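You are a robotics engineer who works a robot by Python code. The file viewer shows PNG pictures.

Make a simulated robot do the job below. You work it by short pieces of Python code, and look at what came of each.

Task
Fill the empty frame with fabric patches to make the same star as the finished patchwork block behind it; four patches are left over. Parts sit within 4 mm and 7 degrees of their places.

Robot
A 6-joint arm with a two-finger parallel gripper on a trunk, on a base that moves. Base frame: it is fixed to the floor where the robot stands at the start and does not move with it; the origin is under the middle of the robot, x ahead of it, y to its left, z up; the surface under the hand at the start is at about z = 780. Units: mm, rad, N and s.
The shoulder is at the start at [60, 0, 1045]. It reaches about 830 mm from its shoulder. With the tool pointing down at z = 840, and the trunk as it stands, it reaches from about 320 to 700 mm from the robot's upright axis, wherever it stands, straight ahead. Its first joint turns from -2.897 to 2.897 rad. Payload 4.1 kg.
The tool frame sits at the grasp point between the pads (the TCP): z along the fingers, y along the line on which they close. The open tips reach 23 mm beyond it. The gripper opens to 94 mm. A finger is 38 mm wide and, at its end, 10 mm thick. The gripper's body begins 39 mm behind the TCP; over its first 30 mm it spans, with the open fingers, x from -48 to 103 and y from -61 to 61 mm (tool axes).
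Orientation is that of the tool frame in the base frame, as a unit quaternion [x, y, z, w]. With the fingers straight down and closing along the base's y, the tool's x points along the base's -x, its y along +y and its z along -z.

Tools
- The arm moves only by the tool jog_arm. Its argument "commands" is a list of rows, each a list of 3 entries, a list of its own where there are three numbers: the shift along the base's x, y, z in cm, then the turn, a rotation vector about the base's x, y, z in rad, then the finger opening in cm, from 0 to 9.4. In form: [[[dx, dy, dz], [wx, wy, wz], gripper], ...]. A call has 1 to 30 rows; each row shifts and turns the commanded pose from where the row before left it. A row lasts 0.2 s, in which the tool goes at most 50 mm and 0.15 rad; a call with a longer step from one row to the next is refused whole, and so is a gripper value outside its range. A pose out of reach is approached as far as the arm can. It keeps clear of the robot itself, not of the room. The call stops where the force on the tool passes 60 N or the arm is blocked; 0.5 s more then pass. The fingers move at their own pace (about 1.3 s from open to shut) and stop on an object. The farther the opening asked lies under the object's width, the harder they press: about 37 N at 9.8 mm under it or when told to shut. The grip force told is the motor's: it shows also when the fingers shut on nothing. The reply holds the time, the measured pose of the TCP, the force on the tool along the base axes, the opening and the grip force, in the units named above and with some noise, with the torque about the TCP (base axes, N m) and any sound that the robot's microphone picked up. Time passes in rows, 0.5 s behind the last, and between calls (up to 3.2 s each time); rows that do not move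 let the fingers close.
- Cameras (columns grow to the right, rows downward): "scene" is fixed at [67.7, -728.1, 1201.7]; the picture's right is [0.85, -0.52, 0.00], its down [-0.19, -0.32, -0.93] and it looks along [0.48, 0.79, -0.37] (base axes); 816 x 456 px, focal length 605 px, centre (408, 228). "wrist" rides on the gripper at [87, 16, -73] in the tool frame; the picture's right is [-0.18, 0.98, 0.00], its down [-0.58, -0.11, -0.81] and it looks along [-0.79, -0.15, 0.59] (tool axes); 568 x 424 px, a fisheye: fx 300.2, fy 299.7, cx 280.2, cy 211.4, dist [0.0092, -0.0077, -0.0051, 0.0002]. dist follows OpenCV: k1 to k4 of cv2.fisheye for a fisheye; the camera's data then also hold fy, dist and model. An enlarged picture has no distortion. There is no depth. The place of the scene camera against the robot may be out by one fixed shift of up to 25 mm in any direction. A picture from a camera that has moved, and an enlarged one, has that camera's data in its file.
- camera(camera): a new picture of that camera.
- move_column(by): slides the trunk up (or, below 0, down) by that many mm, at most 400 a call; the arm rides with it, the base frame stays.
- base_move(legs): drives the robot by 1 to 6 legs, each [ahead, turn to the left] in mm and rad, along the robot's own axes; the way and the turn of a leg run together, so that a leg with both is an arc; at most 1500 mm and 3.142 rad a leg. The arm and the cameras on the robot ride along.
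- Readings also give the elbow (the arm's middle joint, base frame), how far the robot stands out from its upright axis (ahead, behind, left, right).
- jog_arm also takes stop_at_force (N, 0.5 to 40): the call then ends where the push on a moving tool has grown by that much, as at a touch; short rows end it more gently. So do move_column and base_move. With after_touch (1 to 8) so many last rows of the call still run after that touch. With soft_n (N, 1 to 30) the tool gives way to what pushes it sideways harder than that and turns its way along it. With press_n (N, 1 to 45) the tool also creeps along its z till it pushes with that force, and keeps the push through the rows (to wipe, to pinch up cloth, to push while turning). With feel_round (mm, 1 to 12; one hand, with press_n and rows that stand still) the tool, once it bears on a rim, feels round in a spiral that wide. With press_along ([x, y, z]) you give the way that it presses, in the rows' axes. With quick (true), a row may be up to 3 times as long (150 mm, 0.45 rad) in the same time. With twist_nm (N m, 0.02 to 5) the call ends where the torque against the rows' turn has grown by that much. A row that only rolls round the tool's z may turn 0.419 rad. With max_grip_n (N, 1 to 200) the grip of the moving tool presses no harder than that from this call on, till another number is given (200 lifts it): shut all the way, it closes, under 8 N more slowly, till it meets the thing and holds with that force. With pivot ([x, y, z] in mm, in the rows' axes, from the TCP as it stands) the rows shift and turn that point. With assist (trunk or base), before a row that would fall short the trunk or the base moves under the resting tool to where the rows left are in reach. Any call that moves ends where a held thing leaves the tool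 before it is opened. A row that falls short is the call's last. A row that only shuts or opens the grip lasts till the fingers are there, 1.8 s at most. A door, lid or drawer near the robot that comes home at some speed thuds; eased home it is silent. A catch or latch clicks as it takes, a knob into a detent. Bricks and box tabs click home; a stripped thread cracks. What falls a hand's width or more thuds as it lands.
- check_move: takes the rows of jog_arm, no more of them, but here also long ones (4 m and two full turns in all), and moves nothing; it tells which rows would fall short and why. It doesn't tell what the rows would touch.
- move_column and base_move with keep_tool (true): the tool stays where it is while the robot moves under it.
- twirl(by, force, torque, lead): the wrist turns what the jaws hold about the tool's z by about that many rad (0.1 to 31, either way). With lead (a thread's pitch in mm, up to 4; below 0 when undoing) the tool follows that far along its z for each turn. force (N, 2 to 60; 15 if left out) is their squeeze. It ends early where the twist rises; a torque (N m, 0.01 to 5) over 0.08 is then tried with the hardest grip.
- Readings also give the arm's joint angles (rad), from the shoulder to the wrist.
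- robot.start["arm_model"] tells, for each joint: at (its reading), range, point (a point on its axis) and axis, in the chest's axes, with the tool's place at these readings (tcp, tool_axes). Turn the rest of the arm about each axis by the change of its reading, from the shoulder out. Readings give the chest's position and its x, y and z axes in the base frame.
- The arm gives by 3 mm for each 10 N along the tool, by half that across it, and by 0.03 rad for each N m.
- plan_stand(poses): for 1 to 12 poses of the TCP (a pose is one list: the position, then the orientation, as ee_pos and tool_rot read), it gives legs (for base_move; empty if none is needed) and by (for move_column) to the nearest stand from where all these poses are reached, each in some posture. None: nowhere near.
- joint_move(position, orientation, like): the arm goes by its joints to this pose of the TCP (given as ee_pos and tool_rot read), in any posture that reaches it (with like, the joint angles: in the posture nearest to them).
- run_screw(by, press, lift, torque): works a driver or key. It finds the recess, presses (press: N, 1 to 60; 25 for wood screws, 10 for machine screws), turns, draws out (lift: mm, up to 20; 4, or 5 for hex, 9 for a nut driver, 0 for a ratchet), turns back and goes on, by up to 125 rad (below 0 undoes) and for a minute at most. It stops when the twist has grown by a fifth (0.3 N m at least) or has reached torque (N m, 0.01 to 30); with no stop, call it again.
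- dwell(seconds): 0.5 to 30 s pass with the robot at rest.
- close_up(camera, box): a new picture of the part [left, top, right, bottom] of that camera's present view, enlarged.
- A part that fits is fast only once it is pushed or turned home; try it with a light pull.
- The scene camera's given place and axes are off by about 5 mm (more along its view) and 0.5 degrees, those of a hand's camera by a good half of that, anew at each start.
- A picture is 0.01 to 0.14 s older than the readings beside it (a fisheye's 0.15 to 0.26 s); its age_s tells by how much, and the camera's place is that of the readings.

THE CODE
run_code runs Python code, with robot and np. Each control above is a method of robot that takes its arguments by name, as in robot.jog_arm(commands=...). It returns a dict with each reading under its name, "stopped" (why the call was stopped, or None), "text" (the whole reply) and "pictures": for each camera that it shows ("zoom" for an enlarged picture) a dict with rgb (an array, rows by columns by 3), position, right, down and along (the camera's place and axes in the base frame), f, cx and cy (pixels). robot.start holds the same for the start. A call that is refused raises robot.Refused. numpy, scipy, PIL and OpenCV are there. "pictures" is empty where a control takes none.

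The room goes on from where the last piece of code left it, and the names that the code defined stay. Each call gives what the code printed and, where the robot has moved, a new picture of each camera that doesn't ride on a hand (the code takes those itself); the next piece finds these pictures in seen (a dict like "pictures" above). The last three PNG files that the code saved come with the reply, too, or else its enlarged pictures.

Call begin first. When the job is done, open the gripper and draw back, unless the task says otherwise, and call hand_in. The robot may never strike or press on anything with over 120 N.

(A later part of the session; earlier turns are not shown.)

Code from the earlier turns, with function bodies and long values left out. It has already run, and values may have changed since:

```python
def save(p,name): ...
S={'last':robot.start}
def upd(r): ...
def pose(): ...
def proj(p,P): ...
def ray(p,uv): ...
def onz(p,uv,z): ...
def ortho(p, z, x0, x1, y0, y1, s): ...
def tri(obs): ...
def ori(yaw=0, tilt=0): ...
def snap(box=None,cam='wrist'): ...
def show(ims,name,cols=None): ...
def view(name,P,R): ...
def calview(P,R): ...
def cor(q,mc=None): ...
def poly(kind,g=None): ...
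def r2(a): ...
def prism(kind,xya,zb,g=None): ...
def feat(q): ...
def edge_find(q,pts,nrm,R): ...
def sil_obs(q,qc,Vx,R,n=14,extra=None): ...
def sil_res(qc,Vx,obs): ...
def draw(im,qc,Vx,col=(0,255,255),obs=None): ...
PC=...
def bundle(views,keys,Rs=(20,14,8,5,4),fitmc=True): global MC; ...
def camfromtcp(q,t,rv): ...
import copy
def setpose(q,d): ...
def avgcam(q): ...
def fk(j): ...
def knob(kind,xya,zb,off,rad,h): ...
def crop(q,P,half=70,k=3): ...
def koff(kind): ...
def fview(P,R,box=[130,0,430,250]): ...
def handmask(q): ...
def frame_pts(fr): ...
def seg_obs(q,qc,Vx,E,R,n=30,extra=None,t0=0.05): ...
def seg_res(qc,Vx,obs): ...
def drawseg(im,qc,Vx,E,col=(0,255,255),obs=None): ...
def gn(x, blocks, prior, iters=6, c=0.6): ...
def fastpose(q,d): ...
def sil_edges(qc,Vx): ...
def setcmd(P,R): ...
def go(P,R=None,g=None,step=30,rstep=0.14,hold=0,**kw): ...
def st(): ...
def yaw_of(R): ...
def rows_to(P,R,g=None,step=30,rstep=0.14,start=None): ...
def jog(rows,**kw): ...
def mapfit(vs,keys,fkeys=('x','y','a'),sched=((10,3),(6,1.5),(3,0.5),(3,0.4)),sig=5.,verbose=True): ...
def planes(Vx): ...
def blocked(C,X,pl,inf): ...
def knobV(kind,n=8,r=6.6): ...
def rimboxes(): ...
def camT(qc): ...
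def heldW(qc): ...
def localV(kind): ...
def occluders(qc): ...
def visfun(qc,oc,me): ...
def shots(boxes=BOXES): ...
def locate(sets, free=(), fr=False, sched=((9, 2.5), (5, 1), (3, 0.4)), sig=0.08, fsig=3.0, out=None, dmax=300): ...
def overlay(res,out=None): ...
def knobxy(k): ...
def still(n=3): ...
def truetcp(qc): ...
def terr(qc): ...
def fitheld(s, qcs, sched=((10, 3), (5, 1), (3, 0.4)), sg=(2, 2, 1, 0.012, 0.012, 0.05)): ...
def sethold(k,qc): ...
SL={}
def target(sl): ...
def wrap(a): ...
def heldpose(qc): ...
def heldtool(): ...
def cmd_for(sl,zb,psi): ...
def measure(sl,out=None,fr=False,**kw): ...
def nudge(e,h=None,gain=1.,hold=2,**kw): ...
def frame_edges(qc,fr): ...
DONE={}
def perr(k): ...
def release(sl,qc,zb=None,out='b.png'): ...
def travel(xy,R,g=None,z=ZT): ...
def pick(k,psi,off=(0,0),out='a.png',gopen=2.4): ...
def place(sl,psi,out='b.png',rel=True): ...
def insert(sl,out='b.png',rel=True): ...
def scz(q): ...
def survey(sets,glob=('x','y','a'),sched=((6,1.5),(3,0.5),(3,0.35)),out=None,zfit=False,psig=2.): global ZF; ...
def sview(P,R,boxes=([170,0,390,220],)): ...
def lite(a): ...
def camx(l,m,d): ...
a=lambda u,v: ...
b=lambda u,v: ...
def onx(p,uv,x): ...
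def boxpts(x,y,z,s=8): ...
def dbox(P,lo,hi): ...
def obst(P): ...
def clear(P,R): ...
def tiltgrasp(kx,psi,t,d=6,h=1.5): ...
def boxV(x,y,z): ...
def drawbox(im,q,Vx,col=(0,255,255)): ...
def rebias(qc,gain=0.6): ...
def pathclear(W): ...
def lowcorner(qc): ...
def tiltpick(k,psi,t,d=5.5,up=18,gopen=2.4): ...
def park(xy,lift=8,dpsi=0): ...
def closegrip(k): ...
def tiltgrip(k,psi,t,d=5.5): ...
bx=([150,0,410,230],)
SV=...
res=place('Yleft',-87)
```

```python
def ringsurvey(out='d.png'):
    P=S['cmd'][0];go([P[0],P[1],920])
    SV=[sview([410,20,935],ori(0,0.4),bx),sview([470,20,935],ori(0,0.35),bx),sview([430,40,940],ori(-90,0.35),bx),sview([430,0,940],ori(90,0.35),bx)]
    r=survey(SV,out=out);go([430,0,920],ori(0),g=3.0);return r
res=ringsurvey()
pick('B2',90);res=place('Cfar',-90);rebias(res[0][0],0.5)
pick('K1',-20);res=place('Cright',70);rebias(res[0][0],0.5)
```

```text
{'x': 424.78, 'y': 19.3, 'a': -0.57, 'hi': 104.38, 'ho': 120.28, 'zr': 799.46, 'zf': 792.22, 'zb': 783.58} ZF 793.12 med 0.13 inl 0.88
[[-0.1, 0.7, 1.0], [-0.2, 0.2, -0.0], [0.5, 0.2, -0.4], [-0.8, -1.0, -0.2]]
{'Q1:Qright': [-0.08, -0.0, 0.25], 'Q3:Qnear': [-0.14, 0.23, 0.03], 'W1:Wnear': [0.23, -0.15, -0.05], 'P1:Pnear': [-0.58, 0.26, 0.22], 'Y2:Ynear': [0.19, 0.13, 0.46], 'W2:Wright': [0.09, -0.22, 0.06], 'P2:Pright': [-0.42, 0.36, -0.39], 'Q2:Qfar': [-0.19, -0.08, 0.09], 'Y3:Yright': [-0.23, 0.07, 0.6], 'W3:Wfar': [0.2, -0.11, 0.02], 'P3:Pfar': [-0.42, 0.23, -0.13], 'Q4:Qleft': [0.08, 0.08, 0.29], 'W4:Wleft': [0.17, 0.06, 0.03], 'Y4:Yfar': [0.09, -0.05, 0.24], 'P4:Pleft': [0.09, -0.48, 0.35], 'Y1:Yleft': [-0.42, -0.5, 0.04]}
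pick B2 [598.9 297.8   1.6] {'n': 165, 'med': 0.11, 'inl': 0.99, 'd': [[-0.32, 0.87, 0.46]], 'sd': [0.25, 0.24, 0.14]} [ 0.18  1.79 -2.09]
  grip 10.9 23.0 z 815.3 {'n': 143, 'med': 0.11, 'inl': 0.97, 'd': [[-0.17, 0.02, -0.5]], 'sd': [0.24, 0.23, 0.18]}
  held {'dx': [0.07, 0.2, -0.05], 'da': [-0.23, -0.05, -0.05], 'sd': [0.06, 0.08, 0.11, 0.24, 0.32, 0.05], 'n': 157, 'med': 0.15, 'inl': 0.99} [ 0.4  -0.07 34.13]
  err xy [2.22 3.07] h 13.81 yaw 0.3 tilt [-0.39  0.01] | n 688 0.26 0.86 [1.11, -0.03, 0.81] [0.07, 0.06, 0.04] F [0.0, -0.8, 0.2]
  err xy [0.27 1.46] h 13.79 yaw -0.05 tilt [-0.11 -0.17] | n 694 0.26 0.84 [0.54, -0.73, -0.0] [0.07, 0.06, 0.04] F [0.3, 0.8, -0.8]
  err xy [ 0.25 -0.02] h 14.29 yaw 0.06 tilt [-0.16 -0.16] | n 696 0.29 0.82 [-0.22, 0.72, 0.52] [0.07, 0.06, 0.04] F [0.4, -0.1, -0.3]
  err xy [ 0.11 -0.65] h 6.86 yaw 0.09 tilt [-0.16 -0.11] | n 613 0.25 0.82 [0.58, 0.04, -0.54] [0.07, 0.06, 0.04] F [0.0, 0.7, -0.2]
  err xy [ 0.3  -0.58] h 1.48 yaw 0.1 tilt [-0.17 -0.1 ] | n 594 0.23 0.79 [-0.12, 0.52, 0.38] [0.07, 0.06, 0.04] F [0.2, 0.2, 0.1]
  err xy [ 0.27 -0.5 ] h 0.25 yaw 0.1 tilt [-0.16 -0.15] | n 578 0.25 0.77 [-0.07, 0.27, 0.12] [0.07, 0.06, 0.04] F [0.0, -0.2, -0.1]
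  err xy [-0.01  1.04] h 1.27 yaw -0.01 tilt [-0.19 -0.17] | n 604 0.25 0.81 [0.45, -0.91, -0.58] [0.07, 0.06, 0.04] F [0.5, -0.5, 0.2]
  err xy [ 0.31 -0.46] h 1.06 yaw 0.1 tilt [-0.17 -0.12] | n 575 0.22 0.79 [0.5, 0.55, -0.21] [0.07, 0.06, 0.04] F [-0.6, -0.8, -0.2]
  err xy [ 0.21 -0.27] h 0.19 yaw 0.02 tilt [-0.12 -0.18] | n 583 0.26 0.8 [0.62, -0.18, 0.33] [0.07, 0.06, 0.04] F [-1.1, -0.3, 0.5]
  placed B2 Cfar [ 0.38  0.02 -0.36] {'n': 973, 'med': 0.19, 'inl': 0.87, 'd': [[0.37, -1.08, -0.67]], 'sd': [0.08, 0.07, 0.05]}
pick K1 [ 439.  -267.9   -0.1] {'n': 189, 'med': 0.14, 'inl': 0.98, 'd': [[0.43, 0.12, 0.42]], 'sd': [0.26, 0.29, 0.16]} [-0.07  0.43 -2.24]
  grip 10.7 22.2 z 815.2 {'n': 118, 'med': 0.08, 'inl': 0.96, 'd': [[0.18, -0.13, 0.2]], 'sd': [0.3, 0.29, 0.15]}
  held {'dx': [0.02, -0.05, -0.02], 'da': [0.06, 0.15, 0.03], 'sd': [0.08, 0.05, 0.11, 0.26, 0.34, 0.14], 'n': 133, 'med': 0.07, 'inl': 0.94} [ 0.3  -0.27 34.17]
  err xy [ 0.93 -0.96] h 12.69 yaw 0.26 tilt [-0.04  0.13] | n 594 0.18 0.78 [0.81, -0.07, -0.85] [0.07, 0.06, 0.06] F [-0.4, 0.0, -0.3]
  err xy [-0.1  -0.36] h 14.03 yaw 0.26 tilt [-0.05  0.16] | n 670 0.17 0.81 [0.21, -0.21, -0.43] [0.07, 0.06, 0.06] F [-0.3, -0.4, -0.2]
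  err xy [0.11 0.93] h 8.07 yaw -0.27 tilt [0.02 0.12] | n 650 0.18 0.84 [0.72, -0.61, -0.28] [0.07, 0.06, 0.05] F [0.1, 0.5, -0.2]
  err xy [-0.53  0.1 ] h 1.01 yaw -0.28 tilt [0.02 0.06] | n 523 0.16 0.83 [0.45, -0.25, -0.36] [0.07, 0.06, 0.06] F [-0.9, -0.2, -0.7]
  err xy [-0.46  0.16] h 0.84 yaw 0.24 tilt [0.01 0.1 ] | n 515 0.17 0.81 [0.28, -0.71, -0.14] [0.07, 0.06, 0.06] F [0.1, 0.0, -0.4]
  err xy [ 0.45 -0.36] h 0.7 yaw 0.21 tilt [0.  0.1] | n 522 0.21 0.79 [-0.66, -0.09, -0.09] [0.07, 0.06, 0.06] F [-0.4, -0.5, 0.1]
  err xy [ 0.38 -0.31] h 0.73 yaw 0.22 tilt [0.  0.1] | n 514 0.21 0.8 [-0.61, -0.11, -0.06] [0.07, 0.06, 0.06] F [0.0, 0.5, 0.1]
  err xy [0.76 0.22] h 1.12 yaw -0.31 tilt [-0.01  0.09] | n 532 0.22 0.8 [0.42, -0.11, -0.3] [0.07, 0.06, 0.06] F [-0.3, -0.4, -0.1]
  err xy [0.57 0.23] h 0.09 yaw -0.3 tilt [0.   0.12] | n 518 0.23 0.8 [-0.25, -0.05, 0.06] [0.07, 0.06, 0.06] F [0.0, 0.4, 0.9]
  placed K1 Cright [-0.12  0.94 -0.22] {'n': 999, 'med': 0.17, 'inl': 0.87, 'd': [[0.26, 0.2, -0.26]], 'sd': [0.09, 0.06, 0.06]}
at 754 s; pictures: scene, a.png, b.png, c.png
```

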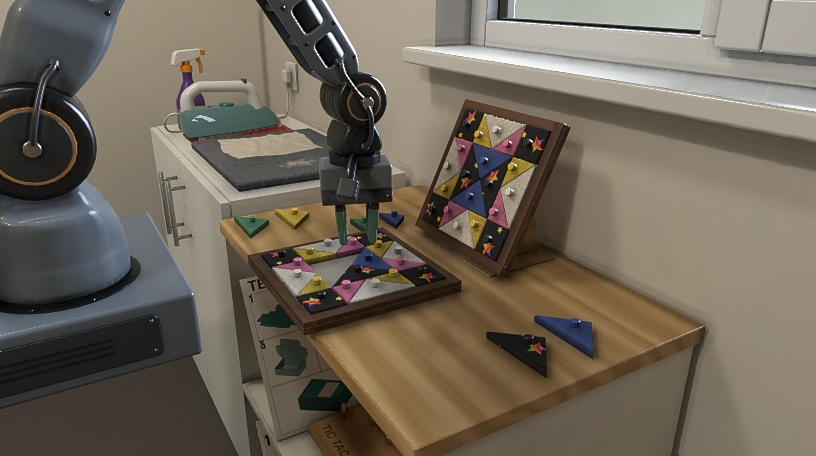

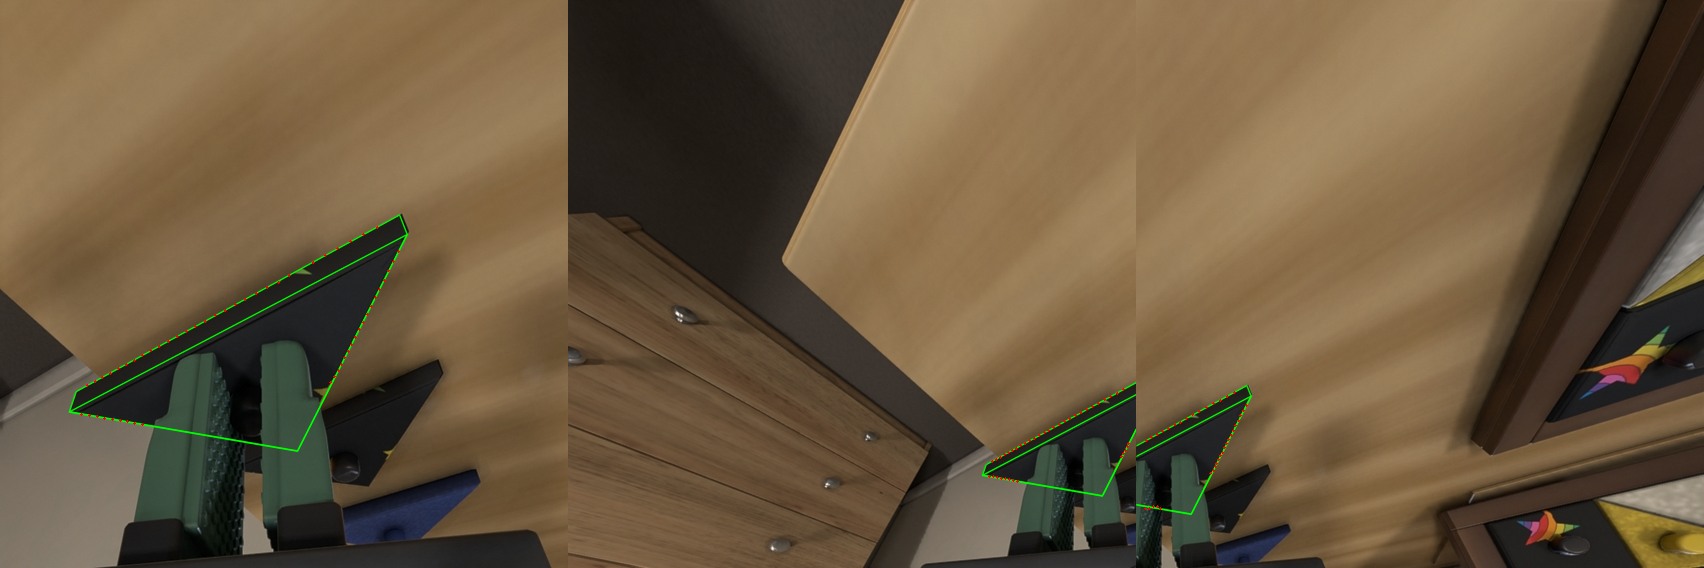

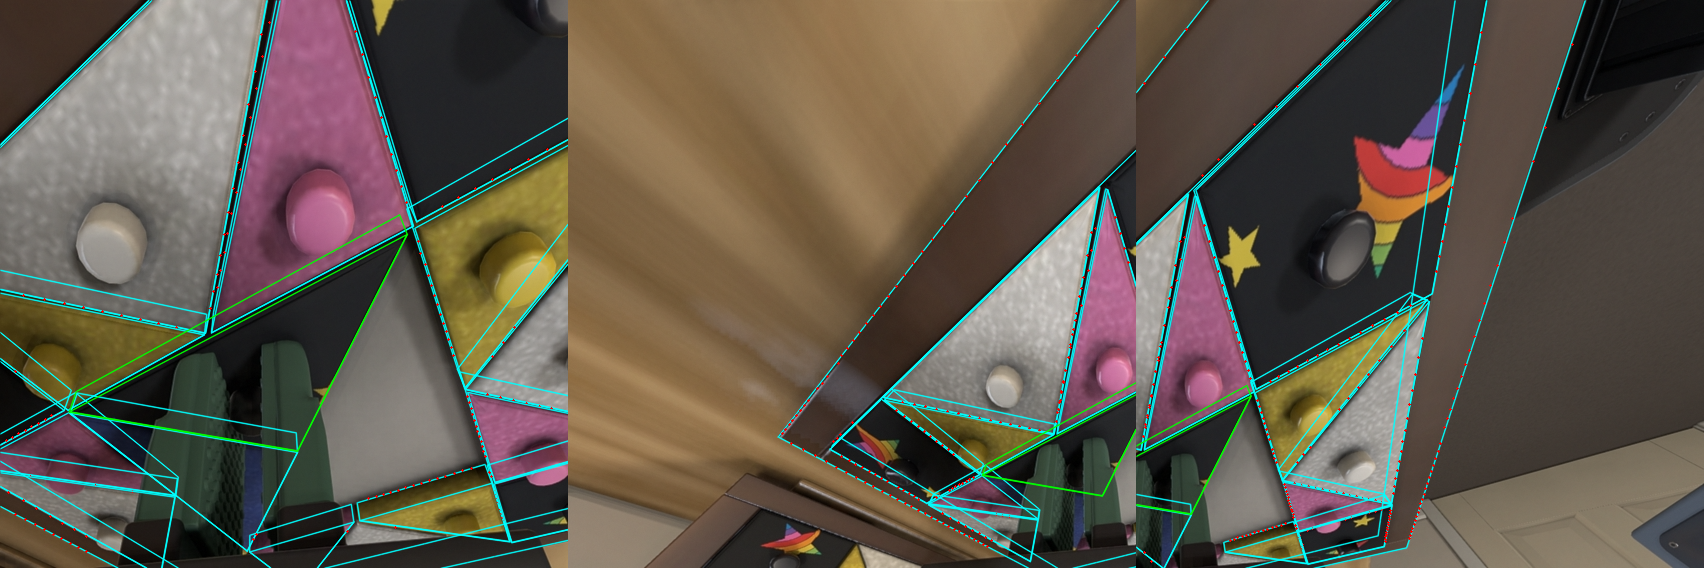

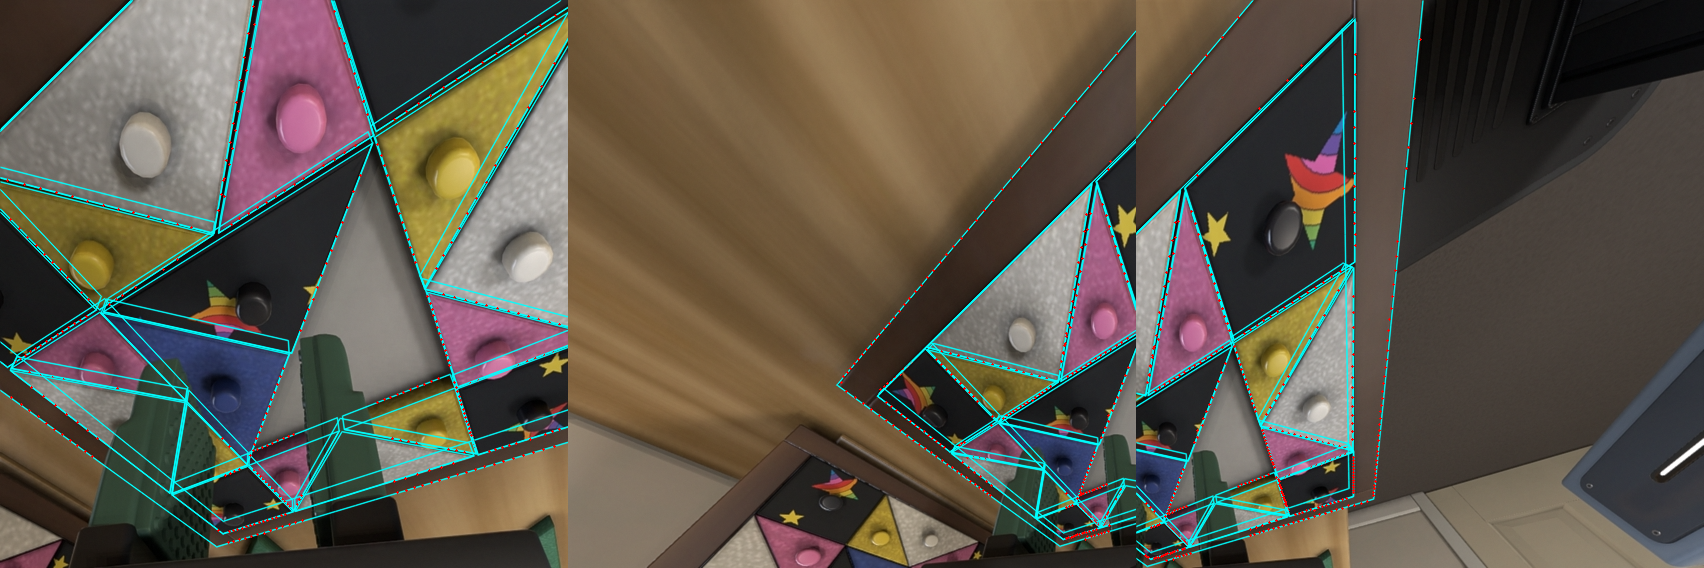

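```python
res=ringsurvey()
def gaps(kind,kx,a):
    c=kx-r2(a)@[koff(kind),0];v=poly(kind)@r2(a).T+c;out={}
    for k in DONE:
        w=poly(PC[k][0])@r2(PC[k][3]).T+PC[k][1:3];best=-1e9
        for A_,B_ in((v,w),(w,v)):
            for i in range(len(A_)):
                d=A_[(i+1)%len(A_)]-A_[i];n=np.array([d[1],-d[0]])/np.linalg.norm(d);best=max(best,((B_-A_[i])@n).min())
        if best<2.5:out[k]=round(float(best),2)
    return out
print('Cleft',gaps('B',*target('Cleft')),'Cnear',gaps('B',*target('Cnear')))
```

```text
{'x': 424.66, 'y': 19.34, 'a': -0.58, 'hi': 104.38, 'ho': 120.28, 'zr': 799.46, 'zf': 792.22, 'zb': 783.58} ZF 793.12 med 0.13 inl 0.9
[[-0.1, -0.0, -0.2], [0.2, 0.1, 0.2], [0.5, 0.2, -0.1], [-0.6, -0.5, -0.7]]
{'Q1:Qright': [-0.08, 0.01, 0.14], 'Q3:Qnear': [-0.15, 0.26, 0.01], 'W1:Wnear': [0.22, -0.09, -0.08], 'P1:Pnear': [-0.56, 0.3, 0.21], 'Y2:Ynear': [-0.11, 0.2, 0.25], 'W2:Wright': [0.04, -0.22, 0.06], 'P2:Pright': [-0.33, 0.13, -0.15], 'Q2:Qfar': [-0.21, -0.06, 0.07], 'Y3:Yright': [-0.4, -0.15, 0.6], 'W3:Wfar': [0.24, -0.01, 0.04], 'P3:Pfar': [1.24, 0.2, 0.08], 'Q4:Qleft': [0.12, 0.04, 0.28], 'W4:Wleft': [0.12, 0.08, 0.02], 'Y4:Yfar': [1.01, 0.24, 0.34], 'P4:Pleft': [0.1, -0.3, 0.56], 'Y1:Yleft': [-0.42, -0.46, 0.01], 'B2:Cfar': [0.31, 0.07, -0.24], 'K1:Cright': [-0.27, 0.88, -0.28]}
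Cleft {'Q3': 1.88, 'P1': 2.18, 'Q4': 1.97, 'W4': 1.25, 'Y4': 2.49, 'P4': 0.2, 'Y1': 0.38, 'B2': 1.1, 'K1': 0.48} Cnear {'Q1': 1.65, 'Q3': 1.99, 'W1': 0.96, 'P1': 1.28, 'Y2': 0.89, 'P2': 1.4, 'Y1': 1.1, 'B2': 1.38, 'K1': -0.05}
at 770 s; pictures: scene, d.png
```

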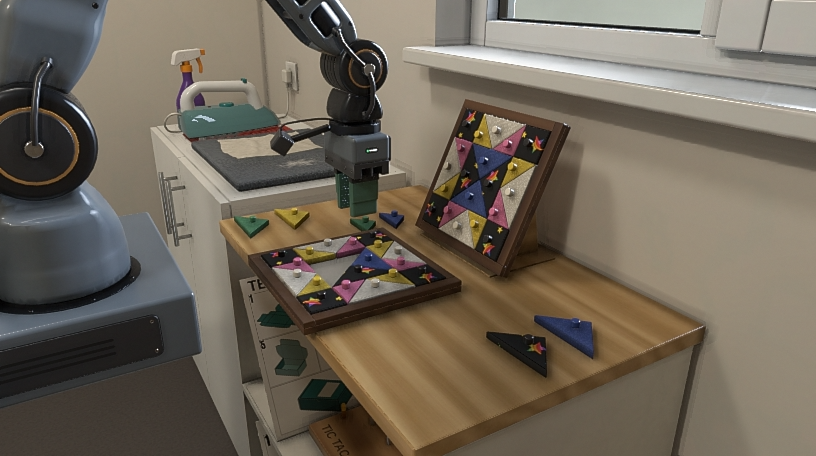

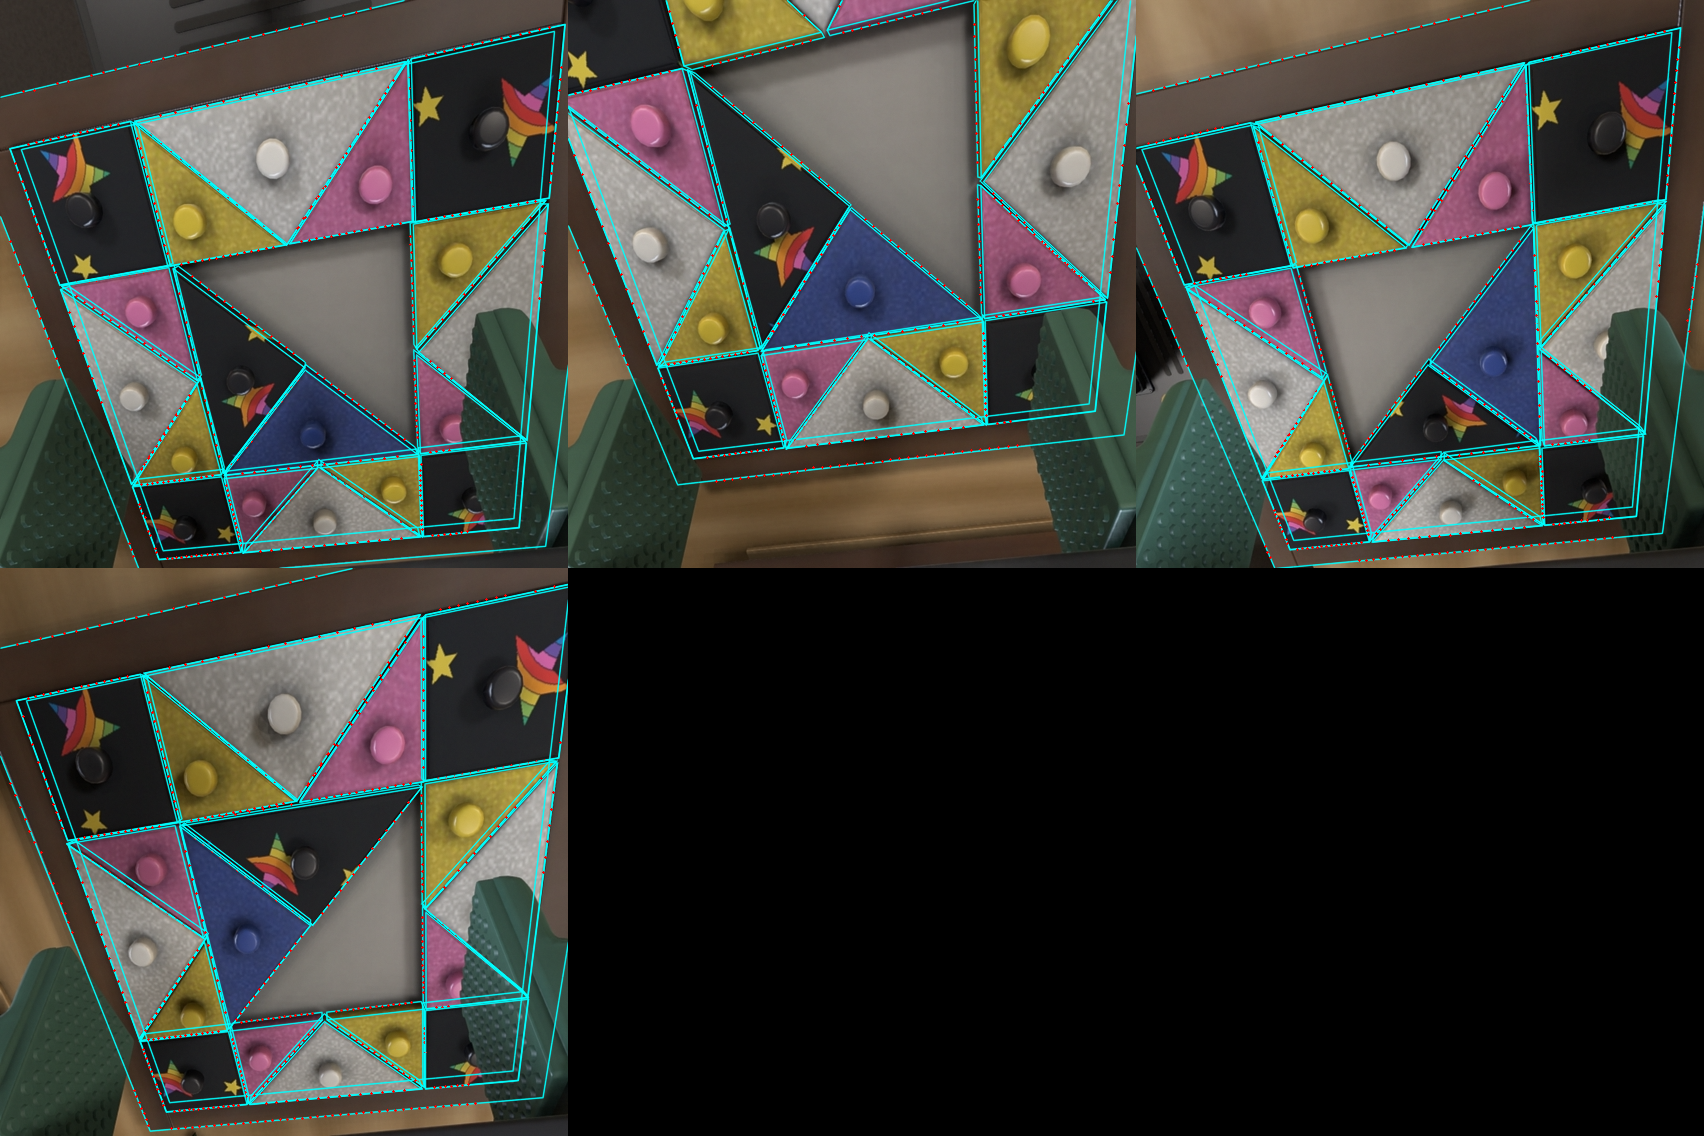

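```python
SL0=copy.deepcopy(SL)
pick('K2',20)
kd,uv,a_=SL0['Cleft'];SL['Cleft']=(kd,uv+[-0.3,-0.3],a_)
place('Cleft',-72,rel=False)
SL['Cleft']=(kd,uv+[0.35,0.35],a_)
e,info=measure('Cleft')
for i in range(5):
    if np.hypot(*e[:2])<0.35 and abs(e[3])<0.35:break
    nudge(e,0.6,gain=0.55,stop_at_force=4);e,info=measure('Cleft')
res=release('Cleft',S['res'][0][0],out='c.png');rebias(res[0][0],0.5);SL['Cleft']=SL0['Cleft']
res=ringsurvey()
print('Cnear',gaps('B',*target('Cnear')))
```

```text
pick K2 [ 519.4 -268.8    3.5] {'n': 205, 'med': 0.14, 'inl': 0.96, 'd': [[-0.21, -0.55, -0.19]], 'sd': [0.24, 0.29, 0.17]} [-0.87  0.77 -1.96]
  grip 11.0 22.2 z 815.1 {'n': 115, 'med': 0.12, 'inl': 0.91, 'd': [[0.21, 0.06, -1.16]], 'sd': [0.25, 0.35, 0.15]}
  held {'dx': [0.12, 0.03, -0.08], 'da': [-0.12, 0.0, -0.09], 'sd': [0.07, 0.09, 0.07, 0.43, 0.23, 0.28], 'n': 134, 'med': 0.05, 'inl': 0.99} [ 0.42  0.06 33.5 ]
  err xy [-0.68  0.89] h 13.28 yaw 0.41 tilt [ 0.15 -0.35] | n 610 0.16 0.91 [0.26, 0.11, -0.44] [0.09, 0.05, 0.05] F [-1.2, 0.4, 0.3]
  err xy [-0.05  0.24] h 14.43 yaw 0.0 tilt [ 0.15 -0.32] | n 659 0.18 0.92 [0.35, -0.86, 0.42] [0.08, 0.05, 0.04] F [0.2, -0.2, -0.3]
  err xy [0.15 0.38] h 6.76 yaw -0.08 tilt [ 0.13 -0.31] | n 562 0.18 0.89 [0.63, -0.09, -0.51] [0.08, 0.05, 0.04] F [-0.1, -0.1, 0.0]
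  err xy [-0.37 -0.22] h 1.25 yaw -0.07 tilt [ 0.12 -0.31] | n 528 0.17 0.88 [-0.47, 0.01, 0.81] [0.07, 0.05, 0.04] F [0.0, 0.3, 0.7]
  err xy [0.89 0.12] h 1.17 yaw -0.08 tilt [ 0.15 -0.3 ] | n 530 0.18 0.9 [0.17, 0.42, -0.87] [0.07, 0.05, 0.04] F [-0.1, 0.3, -0.6]
  err xy [0.38 0.03] h 0.14 yaw -0.08 tilt [ 0.11 -0.31] | n 523 0.18 0.89 [0.08, -0.09, -0.84] [0.07, 0.05, 0.04] F [-0.3, 1.9, 0.3]
  err xy [-0.28 -0.61] h 0.13 yaw -0.08 tilt [ 0.11 -0.31] | n 516 0.17 0.9 [0.07, -0.09, -0.84] [0.07, 0.05, 0.04] F [-0.3, 1.9, 0.3]
  err xy [-0.44 -0.57] h 1.03 yaw -0.08 tilt [ 0.14 -0.3 ] | n 522 0.19 0.9 [0.22, -0.48, -0.31] [0.07, 0.05, 0.04] F [0.4, -0.3, -0.2]
  err xy [0.06 0.29] h 0.28 yaw 0.42 tilt [ 0.14 -0.3 ] | n 477 0.19 0.91 [-0.18, 0.64, 0.43] [0.09, 0.05, 0.04] F [-0.2, 0.1, -0.4]
  err xy [-0.12  0.2 ] h 0.26 yaw -0.08 tilt [ 0.12 -0.29] | n 469 0.18 0.91 [-0.03, 0.07, 0.2] [0.09, 0.05, 0.04] F [0.0, -0.4, 0.4]
  placed K2 Cleft [0.02 0.26 0.06] {'n': 864, 'med': 0.16, 'inl': 0.89, 'd': [[0.32, 0.26, -0.31]], 'sd': [0.09, 0.06, 0.06]}
{'x': 424.58, 'y': 19.29, 'a': -0.6, 'hi': 104.38, 'ho': 120.28, 'zr': 799.46, 'zf': 792.22, 'zb': 783.58} ZF 793.12 med 0.12 inl 0.88
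[[0.3, 0.3, 0.1], [0.0, 0.5, -0.3], [0.2, -0.2, -0.2], [-0.4, -0.5, -1.0]]
{'Q1:Qright': [-0.09, -0.02, 0.13], 'Q3:Qnear': [-0.18, 0.44, 0.01], 'W1:Wnear': [0.26, -0.07, -0.06], 'P1:Pnear': [-0.5, 0.34, 0.14], 'Y2:Ynear': [-0.06, 0.19, 0.25], 'W2:Wright': [0.12, -0.24, 0.05], 'P2:Pright': [-0.28, 0.09, -0.13], 'Q2:Qfar': [-0.13, -0.09, 0.12], 'Y3:Yright': [-0.33, -0.14, 0.61], 'W3:Wfar': [0.35, -0.0, 0.01], 'P3:Pfar': [0.58, 0.22, 0.03], 'Q4:Qleft': [0.21, 0.03, 0.27], 'W4:Wleft': [0.18, 0.11, 0.0], 'Y4:Yfar': [1.13, 0.26, 0.34], 'P4:Pleft': [0.2, 0.12, 0.27], 'Y1:Yleft': [-0.85, 0.73, -0.08], 'B2:Cfar': [0.41, -0.12, -0.25], 'K1:Cright': [-0.62, 0.27, 0.41], 'K2:Cleft': [0.94, -0.28, -0.15]}
Cnear {'Q1': 1.69, 'Q3': 2.17, 'W1': 0.91, 'P1': 1.27, 'Y2': 0.84, 'P2': 1.44, 'Y1': 2.31, 'B2': 1.32, 'K1': 0.24, 'K2': 1.44}
at 811 s; pictures: scene, b.png, c.png, d.png
```

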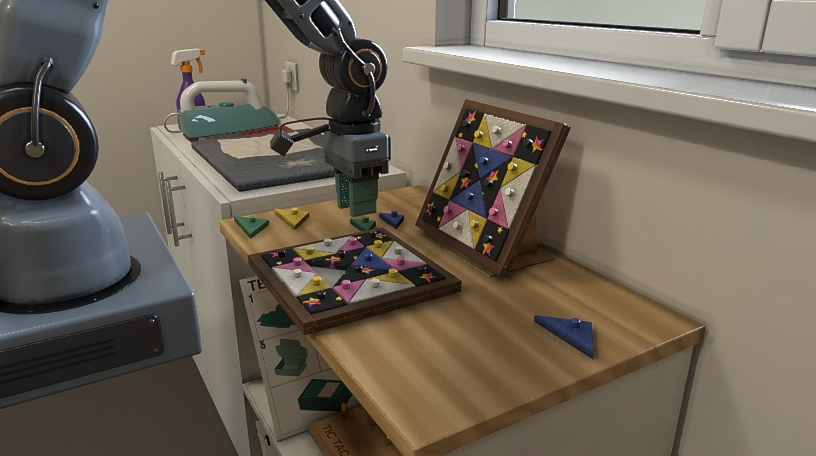

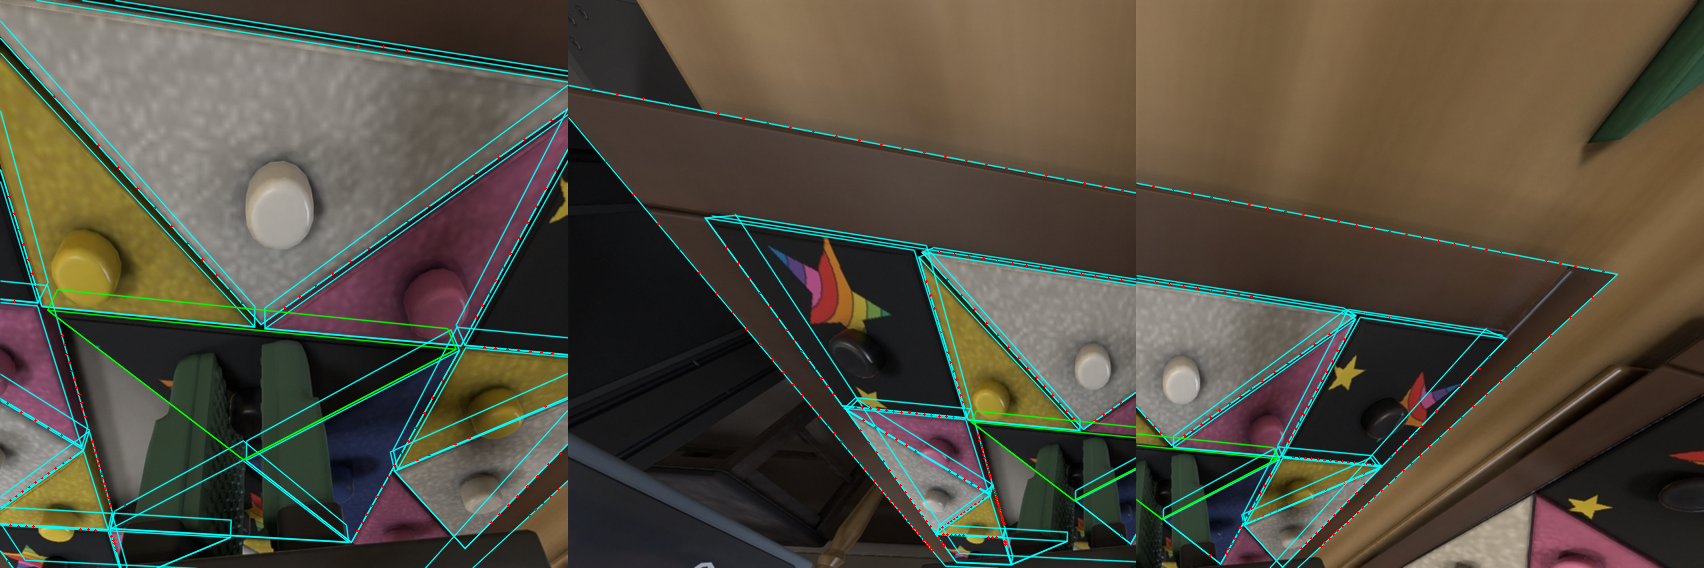

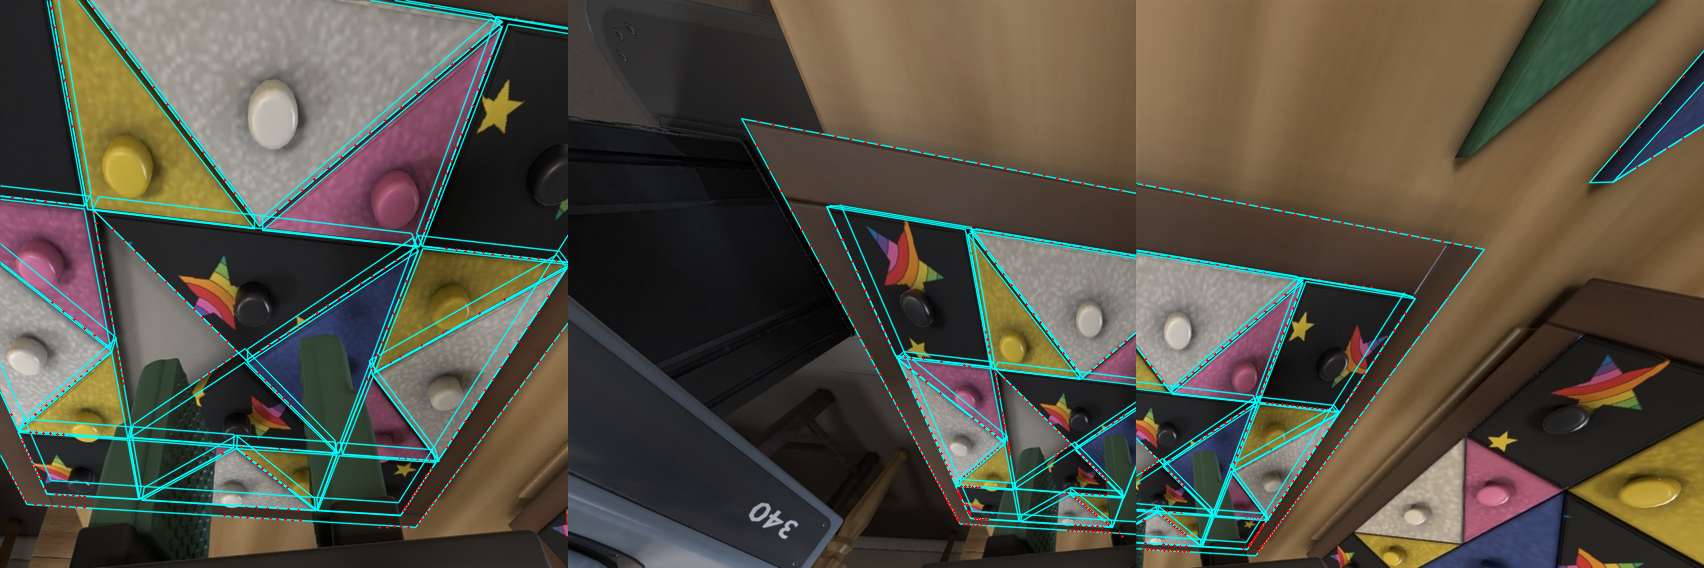

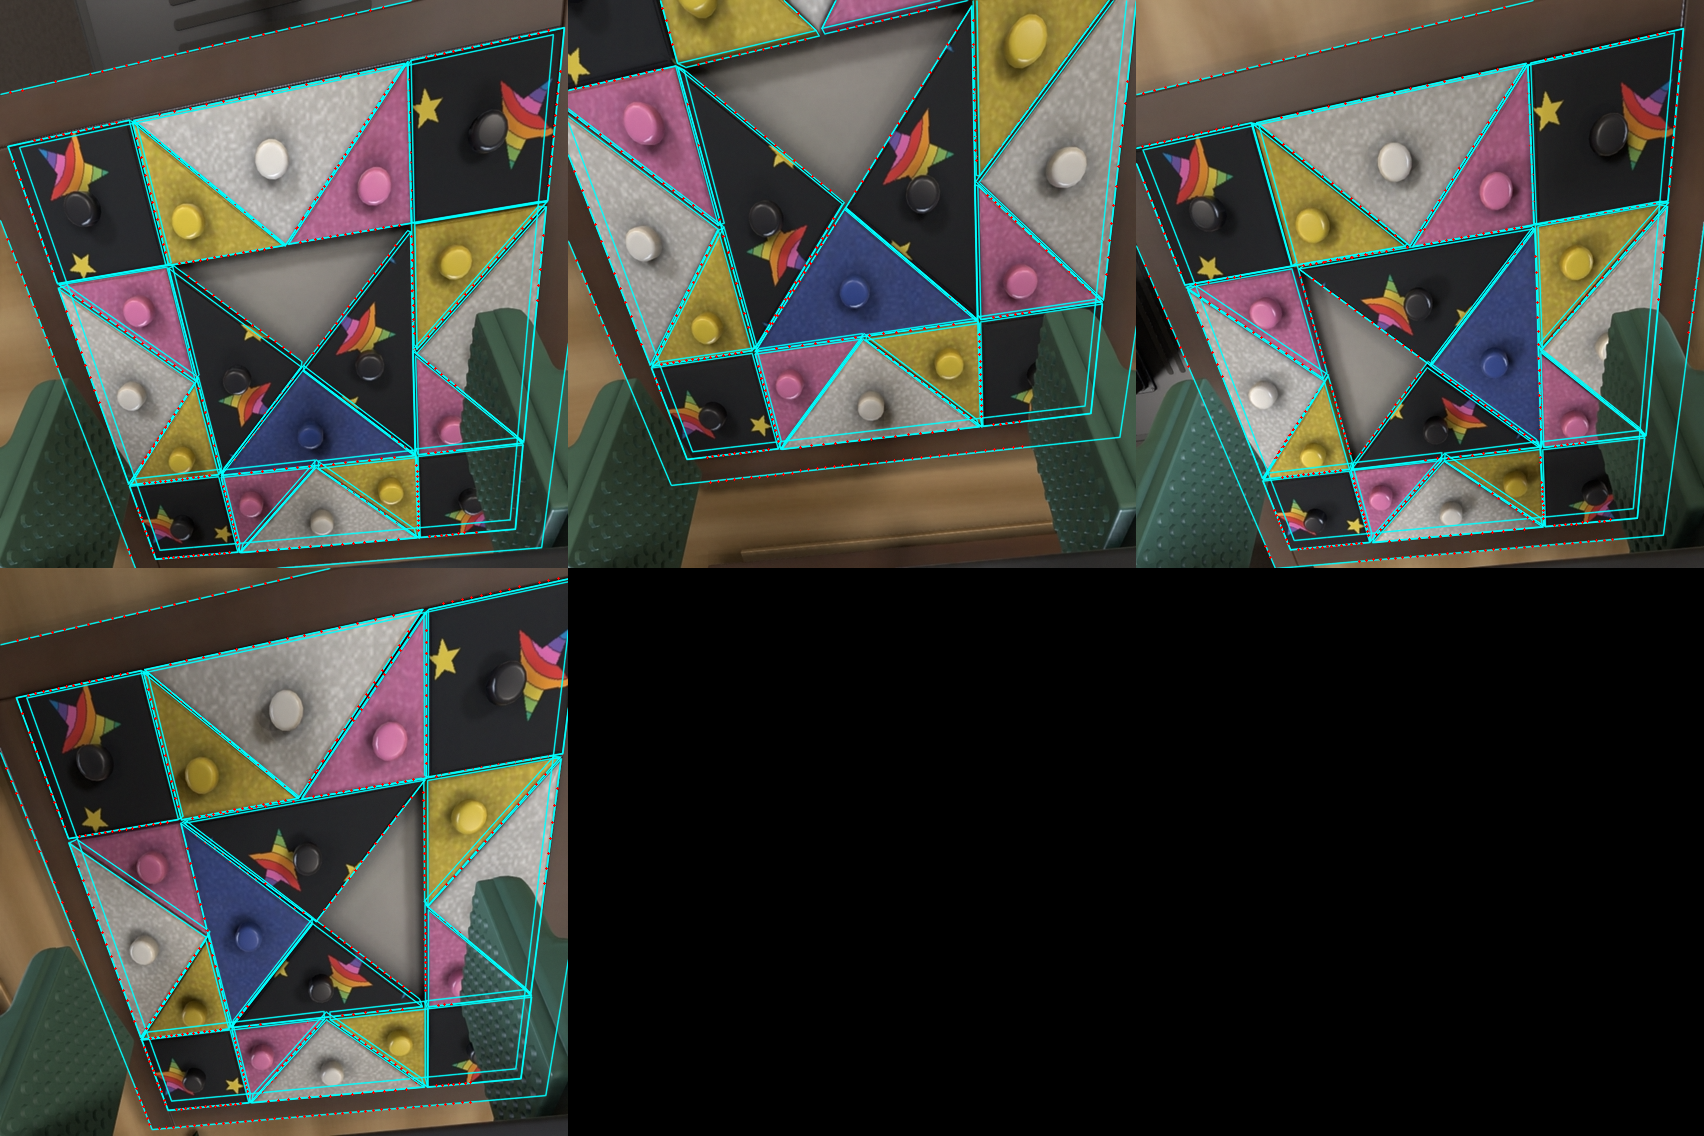

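```python
kd,uv,a_=SL0['Cnear'];SL['Cnear']=(kd,uv+[0.0,0.8],a_);print(gaps('B',*target('Cnear')))
pick('B1',0);res=place('Cnear',0)
```

```text
{'Q1': 2.49, 'Q3': 1.37, 'W1': 0.91, 'P1': 1.27, 'Y2': 0.85, 'P2': 2.24, 'Y1': 1.51, 'B2': 1.86, 'K1': 0.8, 'K2': 0.87}
pick B1 [ 595.7 -268.7    0.3] {'n': 80, 'med': 0.07, 'inl': 1.0, 'd': [[0.02, 0.01, 0.05]], 'sd': [0.54, 0.54, 0.18]} [ 0.31  2.17 -1.8 ]
  grip 11.1 22.2 z 815.4 {'n': 63, 'med': 0.03, 'inl': 1.0, 'd': [[0.02, -0.07, -0.08]], 'sd': [0.52, 0.52, 0.16]}
  held {'dx': [-0.07, -0.07, -0.08], 'da': [0.12, 0.34, 0.03], 'sd': [0.08, 0.08, 0.09, 0.38, 0.26, 0.24], 'n': 131, 'med': 0.13, 'inl': 0.98} [ 0.53 -0.05 34.28]
  err xy [0.13 1.46] h 12.52 yaw 0.54 tilt [ 0.22 -0.46] | n 644 0.27 0.87 [0.35, -0.99, 0.18] [0.05, 0.08, 0.04] F [0.9, -0.3, 0.1]
  err xy [0.22 0.49] h 14.63 yaw -0.01 tilt [ 0.19 -0.47] | n 667 0.28 0.87 [0.24, -0.17, -0.41] [0.05, 0.08, 0.05] F [0.4, -0.1, -0.2]
  err xy [-0.21 -0.22] h 7.45 yaw 0.03 tilt [ 0.21 -0.48] | n 551 0.29 0.84 [-0.17, 0.1, 0.04] [0.05, 0.08, 0.04] F [-0.8, -0.8, -0.2]
  err xy [-0.56  0.46] h 1.53 yaw 0.09 tilt [ 0.18 -0.46] | n 500 0.33 0.86 [0.46, 0.26, 0.02] [0.05, 0.08, 0.04] F [0.6, -0.3, 0.4]
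  err xy [0.25 0.09] h 0.23 yaw 0.01 tilt [ 0.27 -0.43] | n 538 0.25 0.81 [-0.08, -0.66, 0.31] [0.05, 0.07, 0.04] F [-0.4, -0.1, 1.8]
  placed B1 Cnear [ 0.91 -0.2  -0.11] {'n': 880, 'med': 0.22, 'inl': 0.89, 'd': [[-0.18, 0.1, -0.07]], 'sd': [0.06, 0.1, 0.06]}
at 834 s; pictures: scene, a.png, b.png, c.png
```

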